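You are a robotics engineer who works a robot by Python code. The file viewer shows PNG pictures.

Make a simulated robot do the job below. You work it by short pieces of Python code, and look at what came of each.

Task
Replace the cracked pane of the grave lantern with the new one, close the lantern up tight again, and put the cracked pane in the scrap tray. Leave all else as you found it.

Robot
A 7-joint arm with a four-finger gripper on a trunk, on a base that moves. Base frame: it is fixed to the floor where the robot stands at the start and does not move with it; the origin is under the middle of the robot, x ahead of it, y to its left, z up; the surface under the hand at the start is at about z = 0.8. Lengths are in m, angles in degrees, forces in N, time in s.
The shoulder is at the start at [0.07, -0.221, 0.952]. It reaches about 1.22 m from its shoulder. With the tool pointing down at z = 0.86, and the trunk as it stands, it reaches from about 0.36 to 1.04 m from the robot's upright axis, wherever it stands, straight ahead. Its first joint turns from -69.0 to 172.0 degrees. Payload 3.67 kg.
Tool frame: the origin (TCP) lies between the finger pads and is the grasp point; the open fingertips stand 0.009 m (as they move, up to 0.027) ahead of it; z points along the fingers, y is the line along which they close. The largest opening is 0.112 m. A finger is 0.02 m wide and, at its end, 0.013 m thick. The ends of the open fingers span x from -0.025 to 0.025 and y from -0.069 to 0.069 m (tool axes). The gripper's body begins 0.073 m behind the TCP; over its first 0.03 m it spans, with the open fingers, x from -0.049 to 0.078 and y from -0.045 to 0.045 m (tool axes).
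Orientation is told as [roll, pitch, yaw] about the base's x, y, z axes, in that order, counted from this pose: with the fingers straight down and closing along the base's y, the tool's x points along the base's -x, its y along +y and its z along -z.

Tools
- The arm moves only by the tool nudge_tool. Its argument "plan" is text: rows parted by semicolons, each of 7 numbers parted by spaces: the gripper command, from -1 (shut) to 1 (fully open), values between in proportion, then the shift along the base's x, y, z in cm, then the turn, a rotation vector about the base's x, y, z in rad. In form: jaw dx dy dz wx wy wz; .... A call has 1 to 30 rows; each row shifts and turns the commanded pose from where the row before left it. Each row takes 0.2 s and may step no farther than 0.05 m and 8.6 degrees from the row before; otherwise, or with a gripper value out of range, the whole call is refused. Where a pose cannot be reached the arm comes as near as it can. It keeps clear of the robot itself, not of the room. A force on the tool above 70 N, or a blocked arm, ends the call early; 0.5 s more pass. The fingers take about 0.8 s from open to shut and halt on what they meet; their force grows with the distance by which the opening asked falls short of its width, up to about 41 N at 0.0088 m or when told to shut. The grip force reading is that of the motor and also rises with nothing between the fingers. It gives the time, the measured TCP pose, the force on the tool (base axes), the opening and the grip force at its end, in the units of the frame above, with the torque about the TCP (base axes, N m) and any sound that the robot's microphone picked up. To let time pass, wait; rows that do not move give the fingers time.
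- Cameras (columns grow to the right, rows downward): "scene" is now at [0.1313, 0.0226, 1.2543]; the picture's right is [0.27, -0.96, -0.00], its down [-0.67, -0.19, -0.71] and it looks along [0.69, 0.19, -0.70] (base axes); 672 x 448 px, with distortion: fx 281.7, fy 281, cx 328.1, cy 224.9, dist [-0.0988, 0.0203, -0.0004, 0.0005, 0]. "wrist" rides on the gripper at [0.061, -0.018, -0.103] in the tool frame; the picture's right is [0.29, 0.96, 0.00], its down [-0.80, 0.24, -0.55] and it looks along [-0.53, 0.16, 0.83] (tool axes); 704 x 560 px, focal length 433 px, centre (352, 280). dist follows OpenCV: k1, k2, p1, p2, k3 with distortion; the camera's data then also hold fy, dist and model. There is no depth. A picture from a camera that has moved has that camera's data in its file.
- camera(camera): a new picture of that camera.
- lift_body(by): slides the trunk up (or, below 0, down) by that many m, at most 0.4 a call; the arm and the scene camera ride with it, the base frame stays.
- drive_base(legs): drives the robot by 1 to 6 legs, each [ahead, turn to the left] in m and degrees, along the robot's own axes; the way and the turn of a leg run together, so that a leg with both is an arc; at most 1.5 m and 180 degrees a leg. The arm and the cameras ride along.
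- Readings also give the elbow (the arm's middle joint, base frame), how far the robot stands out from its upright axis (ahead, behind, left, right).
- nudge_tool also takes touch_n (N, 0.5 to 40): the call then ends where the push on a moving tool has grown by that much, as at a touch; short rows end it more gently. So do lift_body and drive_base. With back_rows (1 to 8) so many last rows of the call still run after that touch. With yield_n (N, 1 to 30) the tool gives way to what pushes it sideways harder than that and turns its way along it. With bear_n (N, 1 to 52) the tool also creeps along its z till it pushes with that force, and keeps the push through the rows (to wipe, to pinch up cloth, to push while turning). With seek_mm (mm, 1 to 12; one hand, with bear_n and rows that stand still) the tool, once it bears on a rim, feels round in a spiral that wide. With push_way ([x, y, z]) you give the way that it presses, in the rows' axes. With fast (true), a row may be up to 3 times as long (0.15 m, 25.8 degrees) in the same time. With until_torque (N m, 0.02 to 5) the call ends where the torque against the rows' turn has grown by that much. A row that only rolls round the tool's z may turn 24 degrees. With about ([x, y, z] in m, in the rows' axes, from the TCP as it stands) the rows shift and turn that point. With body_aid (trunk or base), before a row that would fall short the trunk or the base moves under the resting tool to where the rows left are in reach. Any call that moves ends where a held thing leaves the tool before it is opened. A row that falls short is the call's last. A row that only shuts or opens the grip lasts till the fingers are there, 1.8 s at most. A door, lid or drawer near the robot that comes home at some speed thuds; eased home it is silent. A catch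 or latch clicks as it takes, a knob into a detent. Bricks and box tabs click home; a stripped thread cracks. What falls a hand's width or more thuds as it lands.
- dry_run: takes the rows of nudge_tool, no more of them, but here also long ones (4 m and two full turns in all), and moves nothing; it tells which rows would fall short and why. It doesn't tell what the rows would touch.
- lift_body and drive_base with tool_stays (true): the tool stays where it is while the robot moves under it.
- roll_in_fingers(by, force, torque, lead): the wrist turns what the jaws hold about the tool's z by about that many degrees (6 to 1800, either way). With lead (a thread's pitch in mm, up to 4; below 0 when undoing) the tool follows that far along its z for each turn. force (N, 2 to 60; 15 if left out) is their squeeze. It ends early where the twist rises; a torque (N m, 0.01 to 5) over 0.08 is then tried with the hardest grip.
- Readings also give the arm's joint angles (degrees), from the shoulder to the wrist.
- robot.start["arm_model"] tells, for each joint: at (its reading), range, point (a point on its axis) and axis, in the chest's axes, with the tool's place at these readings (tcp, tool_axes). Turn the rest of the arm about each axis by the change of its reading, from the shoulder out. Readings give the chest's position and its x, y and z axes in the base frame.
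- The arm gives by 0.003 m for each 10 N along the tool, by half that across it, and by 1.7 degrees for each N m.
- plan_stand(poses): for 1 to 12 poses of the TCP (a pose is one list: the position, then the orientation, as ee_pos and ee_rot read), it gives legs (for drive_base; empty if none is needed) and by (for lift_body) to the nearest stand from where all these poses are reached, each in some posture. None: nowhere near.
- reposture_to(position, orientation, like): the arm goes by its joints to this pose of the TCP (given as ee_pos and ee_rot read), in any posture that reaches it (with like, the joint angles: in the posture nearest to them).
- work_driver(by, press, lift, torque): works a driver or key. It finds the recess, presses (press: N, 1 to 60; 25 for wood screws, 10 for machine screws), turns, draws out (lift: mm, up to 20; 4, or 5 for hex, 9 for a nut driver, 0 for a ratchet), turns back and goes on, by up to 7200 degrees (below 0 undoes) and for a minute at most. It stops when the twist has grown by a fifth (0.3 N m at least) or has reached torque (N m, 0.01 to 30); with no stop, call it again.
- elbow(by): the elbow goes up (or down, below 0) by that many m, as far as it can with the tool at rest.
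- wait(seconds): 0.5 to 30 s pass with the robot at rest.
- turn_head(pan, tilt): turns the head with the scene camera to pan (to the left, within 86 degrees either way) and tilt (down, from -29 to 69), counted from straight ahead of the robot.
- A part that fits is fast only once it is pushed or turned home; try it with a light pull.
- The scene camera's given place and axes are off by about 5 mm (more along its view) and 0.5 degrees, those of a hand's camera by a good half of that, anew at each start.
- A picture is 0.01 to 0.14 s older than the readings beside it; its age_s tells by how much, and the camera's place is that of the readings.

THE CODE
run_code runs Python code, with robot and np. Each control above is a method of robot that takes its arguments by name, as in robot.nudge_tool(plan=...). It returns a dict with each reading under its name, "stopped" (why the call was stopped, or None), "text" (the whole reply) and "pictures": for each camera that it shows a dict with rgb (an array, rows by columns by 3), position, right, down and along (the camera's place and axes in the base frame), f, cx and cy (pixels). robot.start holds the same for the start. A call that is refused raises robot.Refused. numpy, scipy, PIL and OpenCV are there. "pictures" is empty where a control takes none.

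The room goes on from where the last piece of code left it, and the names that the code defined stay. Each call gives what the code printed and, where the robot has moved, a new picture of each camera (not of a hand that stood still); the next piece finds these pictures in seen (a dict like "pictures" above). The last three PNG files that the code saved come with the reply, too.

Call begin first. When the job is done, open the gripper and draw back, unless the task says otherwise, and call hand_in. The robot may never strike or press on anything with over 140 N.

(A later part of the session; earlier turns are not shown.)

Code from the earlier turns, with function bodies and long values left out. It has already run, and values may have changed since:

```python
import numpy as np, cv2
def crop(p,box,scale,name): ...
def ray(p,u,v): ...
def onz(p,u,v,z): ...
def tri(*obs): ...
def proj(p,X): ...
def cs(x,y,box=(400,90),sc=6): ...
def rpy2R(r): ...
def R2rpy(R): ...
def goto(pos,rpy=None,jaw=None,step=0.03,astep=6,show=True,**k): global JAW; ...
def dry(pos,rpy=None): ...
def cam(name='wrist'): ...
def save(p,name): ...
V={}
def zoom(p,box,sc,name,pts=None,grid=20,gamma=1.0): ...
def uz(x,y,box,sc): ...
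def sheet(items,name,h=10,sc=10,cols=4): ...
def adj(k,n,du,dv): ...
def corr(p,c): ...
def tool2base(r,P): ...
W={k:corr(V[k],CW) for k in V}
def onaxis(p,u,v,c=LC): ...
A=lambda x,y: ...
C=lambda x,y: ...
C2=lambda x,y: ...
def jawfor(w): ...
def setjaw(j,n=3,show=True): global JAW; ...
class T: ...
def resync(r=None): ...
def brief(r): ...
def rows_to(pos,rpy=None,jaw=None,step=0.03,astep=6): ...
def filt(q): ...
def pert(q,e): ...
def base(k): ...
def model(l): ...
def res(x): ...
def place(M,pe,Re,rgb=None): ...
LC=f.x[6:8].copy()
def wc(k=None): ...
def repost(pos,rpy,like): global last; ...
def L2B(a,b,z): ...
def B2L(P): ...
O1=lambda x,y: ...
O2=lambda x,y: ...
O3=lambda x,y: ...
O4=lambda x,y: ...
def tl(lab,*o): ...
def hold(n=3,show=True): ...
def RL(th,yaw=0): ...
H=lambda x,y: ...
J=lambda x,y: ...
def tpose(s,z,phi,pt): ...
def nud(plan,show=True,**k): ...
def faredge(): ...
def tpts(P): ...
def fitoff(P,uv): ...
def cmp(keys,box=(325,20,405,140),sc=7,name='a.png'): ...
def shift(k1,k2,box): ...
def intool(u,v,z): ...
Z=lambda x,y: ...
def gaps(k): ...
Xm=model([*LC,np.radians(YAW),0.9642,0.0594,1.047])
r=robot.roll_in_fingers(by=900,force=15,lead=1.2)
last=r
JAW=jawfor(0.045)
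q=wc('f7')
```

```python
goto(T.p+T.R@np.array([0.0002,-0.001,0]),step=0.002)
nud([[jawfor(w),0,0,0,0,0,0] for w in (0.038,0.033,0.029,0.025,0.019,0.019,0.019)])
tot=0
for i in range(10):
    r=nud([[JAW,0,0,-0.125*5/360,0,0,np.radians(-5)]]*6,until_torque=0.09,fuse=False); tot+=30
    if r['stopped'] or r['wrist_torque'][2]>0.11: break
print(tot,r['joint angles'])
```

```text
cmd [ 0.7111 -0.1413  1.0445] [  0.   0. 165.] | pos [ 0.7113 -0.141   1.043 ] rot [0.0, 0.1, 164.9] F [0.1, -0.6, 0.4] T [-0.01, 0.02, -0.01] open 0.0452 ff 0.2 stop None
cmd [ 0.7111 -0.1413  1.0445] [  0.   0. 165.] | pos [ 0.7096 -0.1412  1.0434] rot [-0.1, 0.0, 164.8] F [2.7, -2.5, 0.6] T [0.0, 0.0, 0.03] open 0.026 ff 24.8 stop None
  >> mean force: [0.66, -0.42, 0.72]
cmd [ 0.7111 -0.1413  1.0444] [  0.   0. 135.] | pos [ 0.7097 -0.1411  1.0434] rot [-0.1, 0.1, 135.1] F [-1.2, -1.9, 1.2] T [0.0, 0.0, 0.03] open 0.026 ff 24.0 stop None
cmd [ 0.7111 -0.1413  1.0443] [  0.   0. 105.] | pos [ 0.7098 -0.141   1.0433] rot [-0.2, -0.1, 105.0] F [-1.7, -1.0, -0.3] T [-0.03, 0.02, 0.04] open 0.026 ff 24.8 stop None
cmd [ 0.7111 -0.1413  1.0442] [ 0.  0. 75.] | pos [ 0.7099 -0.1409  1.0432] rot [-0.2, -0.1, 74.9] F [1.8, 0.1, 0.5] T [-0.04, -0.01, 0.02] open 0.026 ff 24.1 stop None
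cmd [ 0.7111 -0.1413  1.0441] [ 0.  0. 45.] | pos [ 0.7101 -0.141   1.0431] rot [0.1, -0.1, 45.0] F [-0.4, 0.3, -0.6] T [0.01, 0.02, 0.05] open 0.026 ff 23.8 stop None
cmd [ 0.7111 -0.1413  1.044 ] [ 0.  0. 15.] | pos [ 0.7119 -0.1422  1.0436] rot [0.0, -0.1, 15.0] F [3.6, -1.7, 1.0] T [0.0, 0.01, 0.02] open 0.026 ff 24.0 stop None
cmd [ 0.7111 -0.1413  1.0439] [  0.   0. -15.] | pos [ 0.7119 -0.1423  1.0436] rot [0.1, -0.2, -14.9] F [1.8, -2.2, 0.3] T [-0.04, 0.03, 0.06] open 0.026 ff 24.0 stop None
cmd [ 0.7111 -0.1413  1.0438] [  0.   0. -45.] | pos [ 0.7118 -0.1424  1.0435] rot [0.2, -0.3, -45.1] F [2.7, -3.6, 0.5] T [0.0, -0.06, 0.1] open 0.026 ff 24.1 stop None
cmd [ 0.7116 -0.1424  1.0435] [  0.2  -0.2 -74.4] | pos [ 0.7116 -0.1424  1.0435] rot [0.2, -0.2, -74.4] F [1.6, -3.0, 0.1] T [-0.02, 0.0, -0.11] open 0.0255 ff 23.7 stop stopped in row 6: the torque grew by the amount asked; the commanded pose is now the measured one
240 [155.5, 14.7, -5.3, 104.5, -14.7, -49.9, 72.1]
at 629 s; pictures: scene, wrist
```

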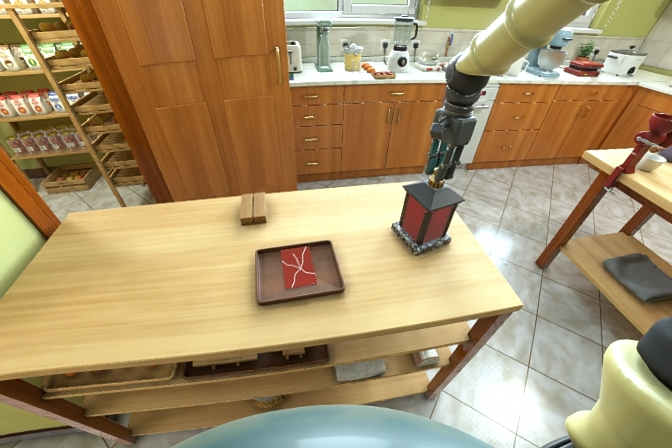

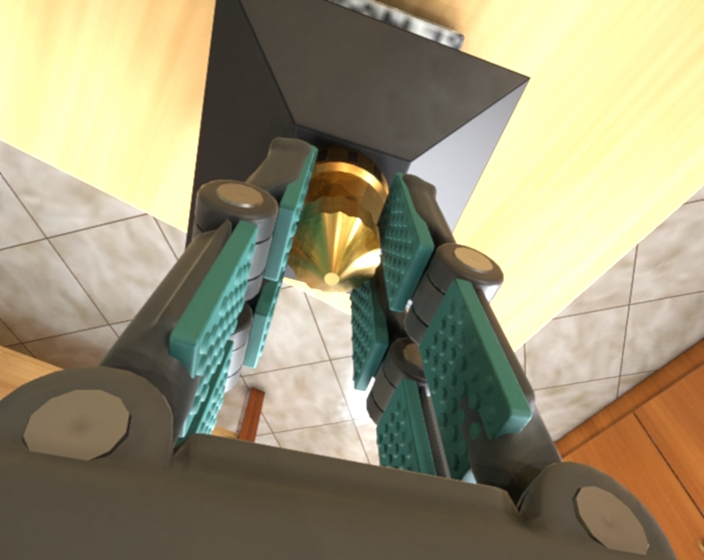

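```python
q=wc('f8')
nud([[JAW,0.02,-0.04,0,0,0,0]]+[[JAW,0,0,0,0,0,0]]*2,fuse=False)
for i in range(14):
    r=nud([[JAW,0,0,0,0,0,np.radians(-1.0)]]+[[JAW,0,0,0,0,0,0]],show=False,fuse=False)
    print(round(R2rpy(T.R)[2],1),r['ee_rot'],r['wrist_torque'],r['ft_force'],r['opening'])
    if r['wrist_torque'][2]>0.2: break
q=wc('f9'); cmp(['f8','f9'],box=(270,130,400,310),sc=5)
```

```text
cmd [ 0.7118 -0.1428  1.0435] [  0.2  -0.2 -74.4] | pos [ 0.7116 -0.1424  1.0435] rot [0.3, -0.2, -74.2] F [0.3, 2.0, 0.1] T [-0.01, -0.01, -0.07] open 0.0255 ff 24.1 stop None
  >> mean force: [-0.91, 1.07, -0.06]
-75.4 [0.2, -0.2, -74.5] [0.0, -0.02, 0.16] [-1.3, 1.7, 0.4] 0.0255
-76.4 [0.2, -0.1, -75.5] [0.0, 0.03, 0.17] [-1.1, 2.3, 0.0] 0.0255
-77.4 [0.2, -0.2, -76.8] [0.02, -0.02, 0.17] [-1.5, 1.7, -0.3] 0.0255
-78.4 [0.3, -0.1, -77.7] [0.0, -0.03, 0.19] [-0.6, 1.1, -0.7] 0.0255
-79.4 [0.2, -0.1, -78.6] [0.02, 0.05, 0.17] [2.1, 1.3, -0.6] 0.0255
-80.4 [0.1, -0.1, -79.6] [-0.04, 0.04, 0.14] [-0.5, 2.8, -0.1] 0.0255
-81.4 [0.1, -0.1, -80.6] [0.0, -0.01, 0.18] [2.7, -1.5, -1.0] 0.0255
-82.4 [0.2, -0.1, -81.7] [-0.02, 0.03, 0.17] [1.9, -1.1, 0.0] 0.0255
-83.4 [0.2, -0.2, -82.5] [0.01, -0.02, 0.16] [2.8, 0.6, -0.5] 0.0255
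-84.4 [0.1, -0.2, -83.7] [-0.06, 0.03, 0.17] [0.2, 2.5, -0.4] 0.0255
-85.4 [0.3, -0.1, -84.5] [-0.02, 0.0, 0.21] [-1.0, 1.7, -0.8] 0.0255
at 636 s; pictures: scene, wrist, a.png
```

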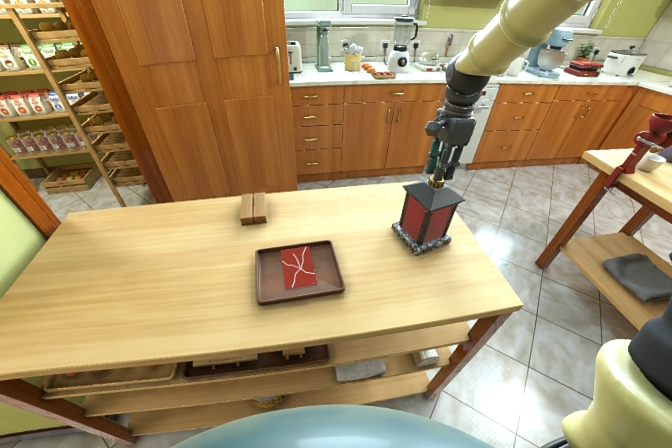

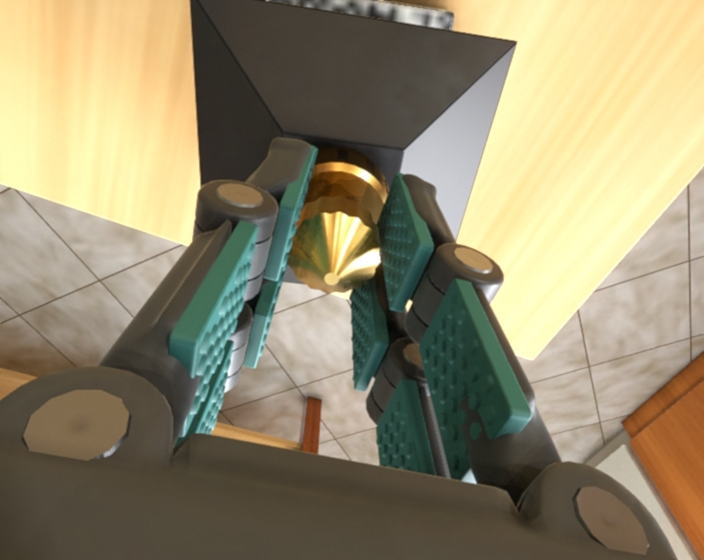

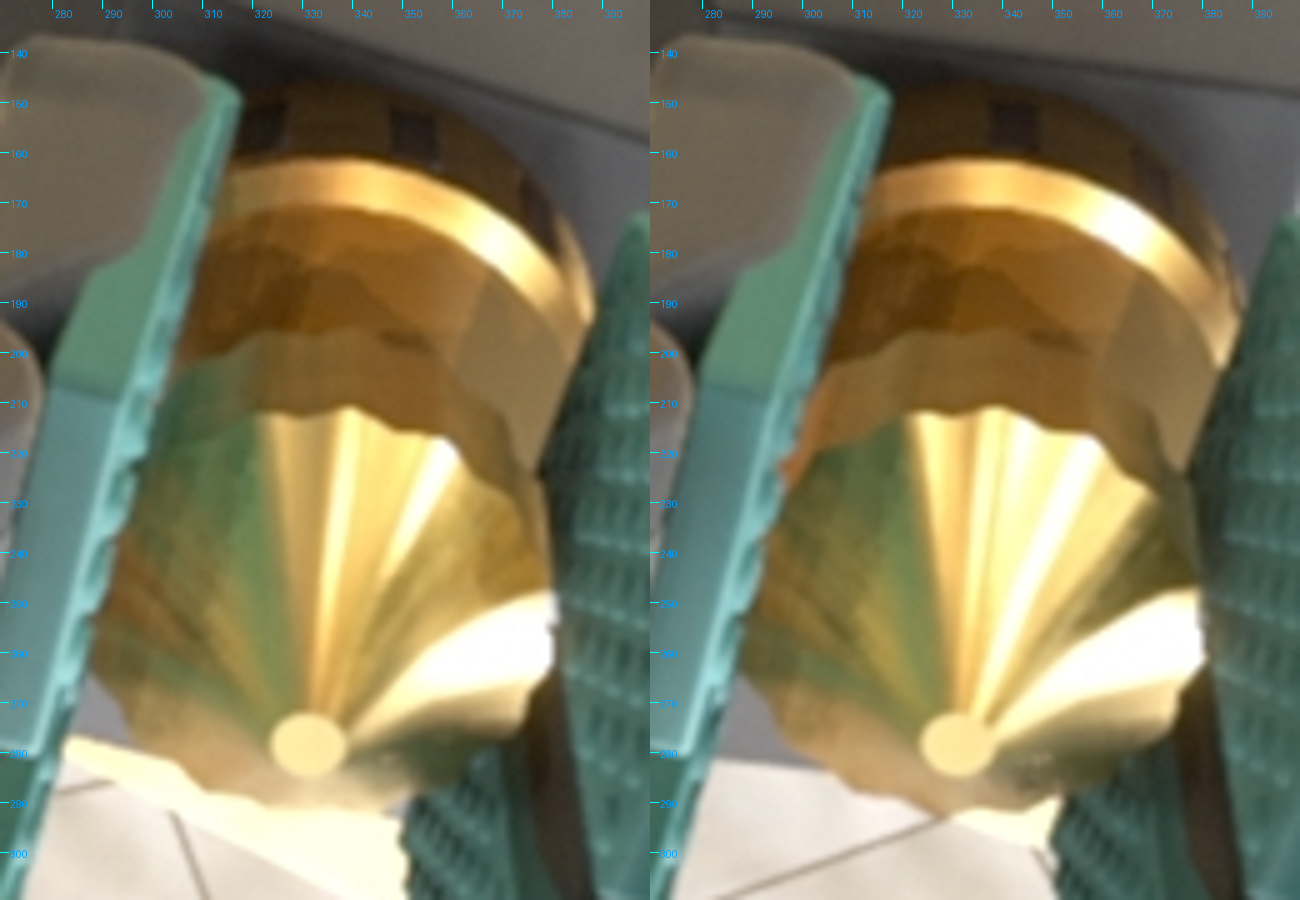

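```python
tq=[]
for i in range(6):
    r=nud([[JAW,0,0,0,0,0,np.radians(-1.5)]]+[[JAW,0,0,0,0,0,0]],show=False,fuse=False)
    tq.append(r['wrist_torque'][2]);print(r['ee_rot'],r['wrist_torque'],r['ft_force'])
    if len(tq)>2 and np.mean(tq[-3:])>0.205: break
nud([[jawfor(w),0,0,0,0,0,0] for w in (0.022,0.026,0.030,0.036,0.045,0.05,0.05)])
goto([*LC,1.12],step=0.012)
goto([*LC,1.14],[0,0,15],astep=8,jaw=1)
repost([0.66,-0.16,1.14],[0,0,15],[150,45,35,100,-55,-78,12])
q=wc('z1'); zoom(q,(200,20,470,310),3,'a.png',pts=Xm,gamma=0.8)
goto([0.55,-0.19,1.12],[0,-25,14])
goto([0.56,-0.19,0.99],[0,-45,14],step=0.02)
q=wc('z2'); print(last['joint angles'])
```

```text
[0.3, -0.2, -86.3] [-0.05, -0.01, 0.17] [-1.6, -1.6, 0.2]
[0.2, 0.1, -87.5] [0.0, -0.02, 0.17] [-0.9, 0.9, -0.1]
[0.1, -0.1, -89.2] [0.0, 0.07, 0.19] [-0.7, 1.4, 0.1]
[0.2, 0.0, -90.6] [-0.04, 0.01, 0.12] [-1.1, -1.0, 0.4]
[0.2, 0.0, -92.1] [0.01, -0.02, 0.2] [2.4, -3.4, 0.3]
[0.1, 0.0, -93.5] [0.0, 0.0, 0.21] [-1.5, -1.5, -0.6]
cmd [ 0.7118 -0.1428  1.0435] [  0.2  -0.2 -94.4] | pos [ 0.7114 -0.1414  1.0439] rot [0.1, 0.1, -93.9] F [0.6, 0.1, 0.7] T [0.0, 0.04, -0.02] open 0.0501 ff 0.1 stop None
  >> mean force: [-0.25, -0.26, -0.21]
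cmd [ 0.7102 -0.1417  1.1208] [  0.1  -0.1 -94.1] | pos [ 0.7097 -0.1413  1.1216] rot [0.0, 0.1, -93.9] F [-0.6, 0.4, -0.2] T [0.01, 0.04, 0.0] open 0.0501 ff 0.0 stop None
cmd [ 0.7104 -0.1418  1.1401] [ 0.  -0.  15.2] | pos [ 0.71   -0.1411  1.1403] rot [0.1, -0.1, 15.6] F [-0.3, -0.2, 0.6] T [-0.02, 0.03, 0.0] open 0.112 ff 0.1 stop None
cmd [ 0.66 -0.16  1.14] [ 0.  0. 15.] | pos [ 0.6598 -0.1605  1.1415] rot [0.0, 0.1, 15.1] F [0.2, 0.6, 0.1] T [0.0, -0.01, -0.03] open 0.112 ff 0.1 stop None
[157.0, 52.5, 31.2, 106.0, -56.3, -83.5, 15.8] [0.234, -0.3784, 1.3952]
cmd [ 0.5502 -0.1899  1.12  ] [  0. -25.  14.] | pos [ 0.5515 -0.1894  1.12  ] rot [0.1, -25.2, 14.0] F [0.9, 0.1, 0.1] T [0.01, 0.05, 0.05] open 0.112 ff 0.1 stop None
cmd [ 0.5601 -0.1902  0.99  ] [  0. -45.  14.] | pos [ 0.561  -0.1916  0.9903] rot [0.3, -44.9, 13.8] F [0.1, -0.5, 0.4] T [0.01, 0.0, -0.01] open 0.112 ff 0.2 stop None
[148.0, 106.4, 46.2, 139.4, -107.3, -67.8, 24.8]
at 653 s; pictures: scene, wrist, a.png
```

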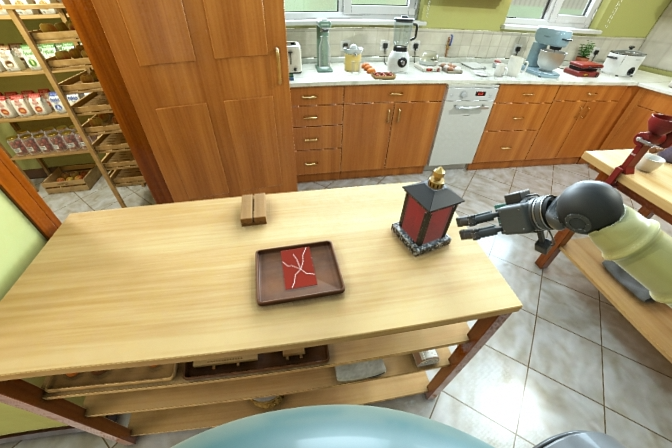

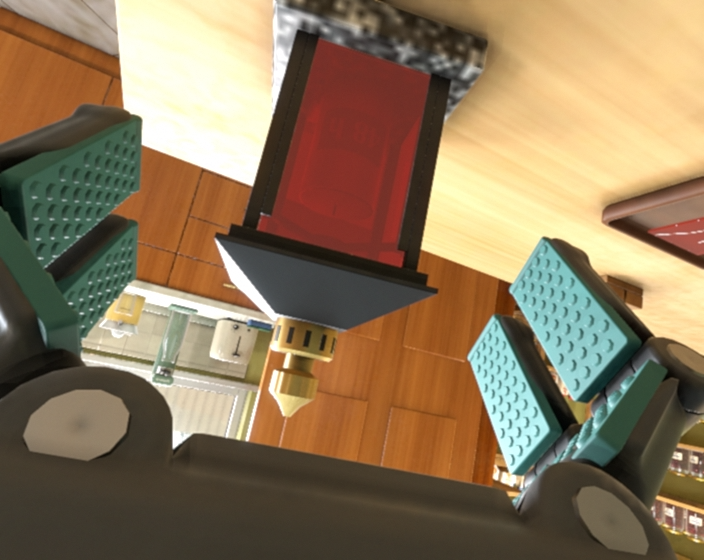

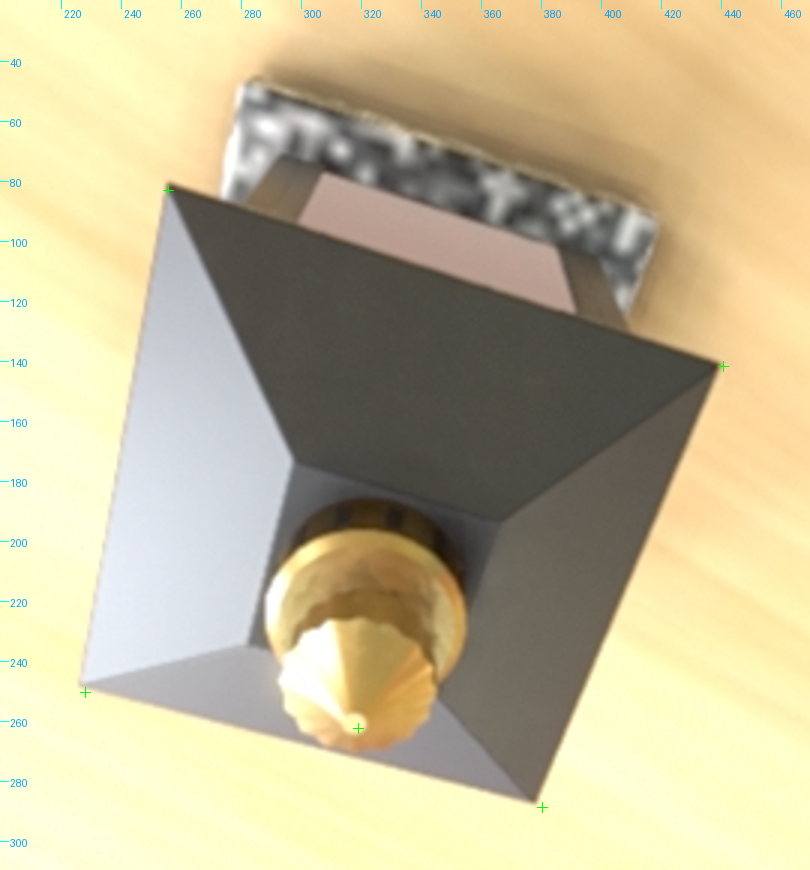

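```python
print(last['elbow'])
zoom(W['c'],(190,210,450,440),4,'a.png',gamma=0.7,pts=Xm[[0,1,4]])
zoom(W['z2'],(200,196,460,426),4,'b.png',gamma=0.7,pts=Xm[[0,1,4]])
goto([0.55,-0.19,1.12],[0,-25,14],step=0.02)
goto([0.60,-0.10,1.16],[0,0,0])
goto([0.60,0.20,1.10],[0,0,0]); q=wc('z3'); save(V['z3'],'c.png')
goto([0.56,0.0,1.20],[0,0,0])
r=robot.wait(seconds=2); last=r; print(r['text'])
```

```text
[0.0286, -0.481, 0.9884]
cmd [ 0.55 -0.19  1.12] [  0. -25.  14.] | pos [ 0.5503 -0.1901  1.1201] rot [0.0, -24.8, 13.9] F [-0.3, 0.0, 0.2] T [-0.03, -0.01, 0.03] open 0.112 ff 0.1 stop None
cmd [ 0.6    -0.0999  1.16  ] [-0. -0. -0.] | pos [ 0.5997 -0.0985  1.1599] rot [-0.3, -0.1, 0.0] F [-0.4, 0.2, 0.2] T [-0.02, 0.03, 0.0] open 0.112 ff 0.1 stop None
cmd [0.6001 0.1999 1.0999] [-0. -0. -0.] | pos [0.6009 0.1993 1.0988] rot [-0.2, -0.2, -0.1] F [-0.3, -0.3, -0.2] T [0.01, 0.03, 0.0] open 0.112 ff 0.1 stop None
cmd [0.5599 0.0001 1.1998] [ 0. -0.  0.] | pos [0.5585 0.0005 1.1979] rot [0.1, -0.1, 0.0] F [0.0, 1.2, 0.6] T [0.01, 0.0, 0.0] open 0.112 ff 0.1 stop None
t: 663.4
ee_pos: [0.5584, 0.0003, 1.1979]
ee_rot: [0.1, -0.1, 0.0]
ft_force: [0.0, 0.7, -0.3]
mean force: [-0.04, -0.18, 0.05]
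wrist_torque: [-0.01, 0.0, 0.0]
opening: 0.112
finger_force: 0.0
joint angles: [146.6, 54.2, 61.6, 118.7, -53.9, -93.3, 56.6]
elbow: [0.2687, -0.3831, 1.3692]
trunk travel left (down, up): [-0.552, 0.288]
robot x, y, heading: [0.0097, 0.2466, -0.8]
stands out: [0.605, 0.28, 0.3, 0.717]
chest position: [0.0127, 0.246, 1.1043]
chest axes: [[0.9999, -0.0137, -0.0001], [0.0137, 0.9999, 0.0005], [0.0001, -0.0005, 1.0]]
head pan, tilt: [-7.9, 41.9]
at 663 s; pictures: scene, wrist, a.png, b.png, c.png
```

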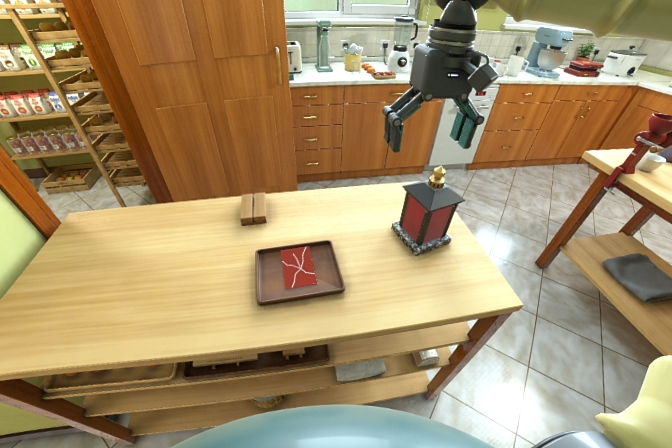

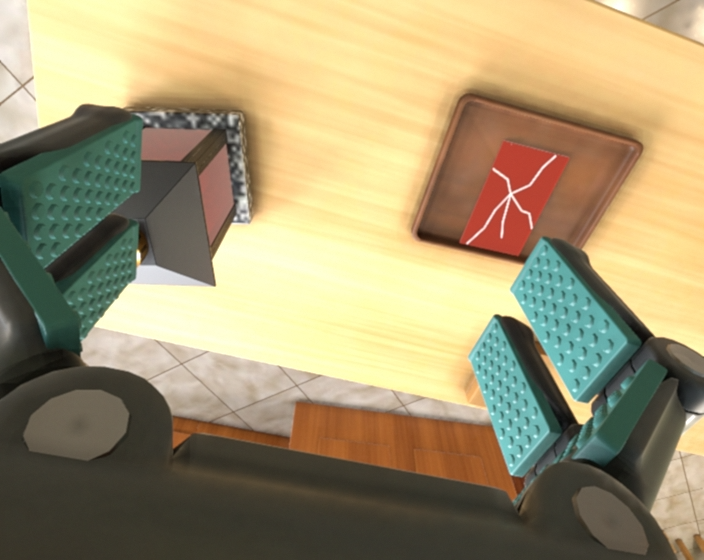

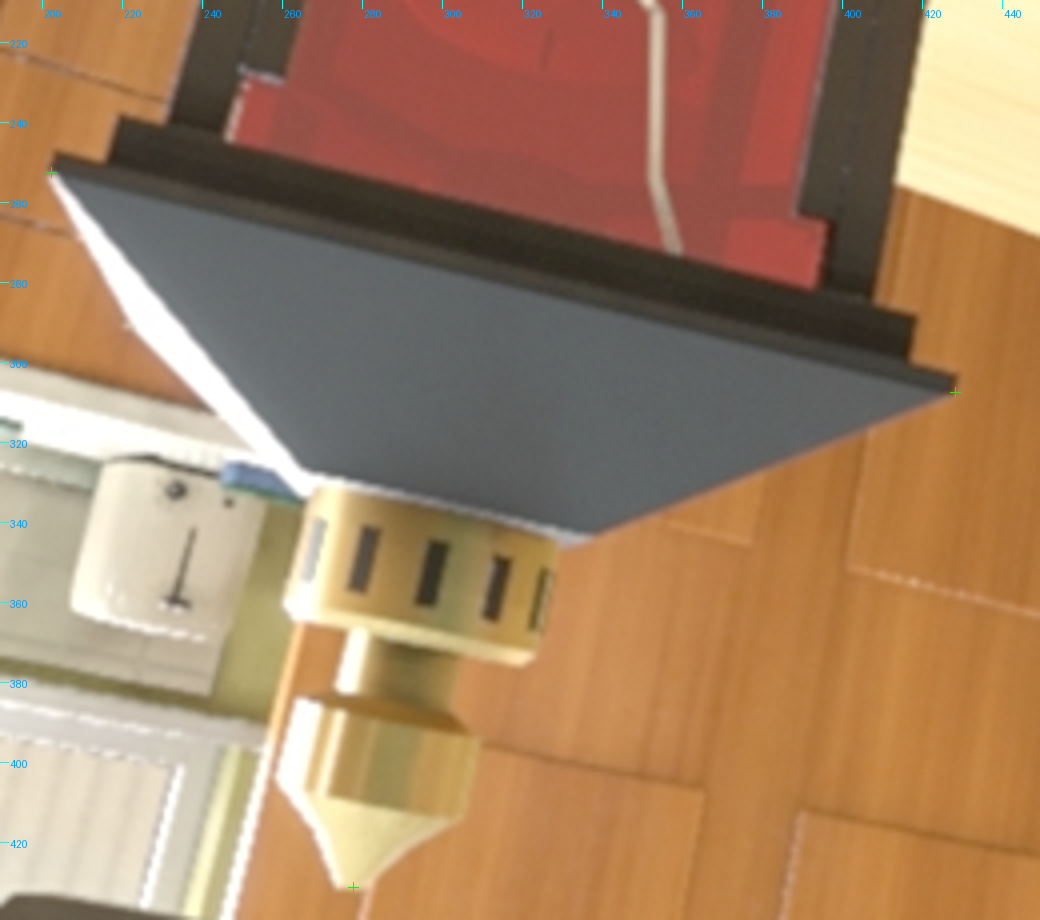

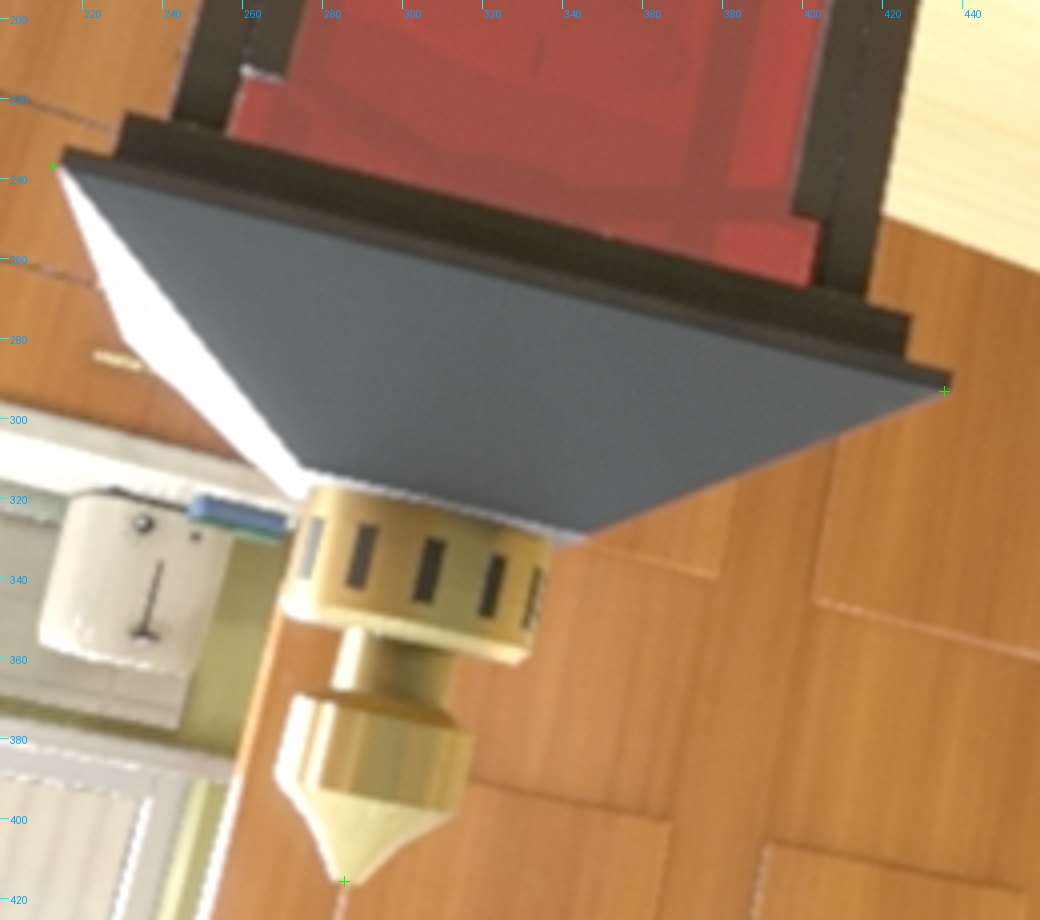

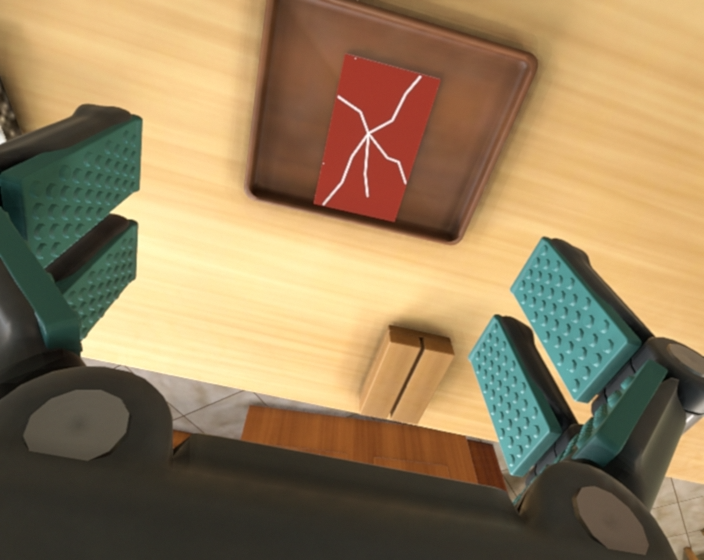

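Request:
hand_in()

```text
Handed in.
```

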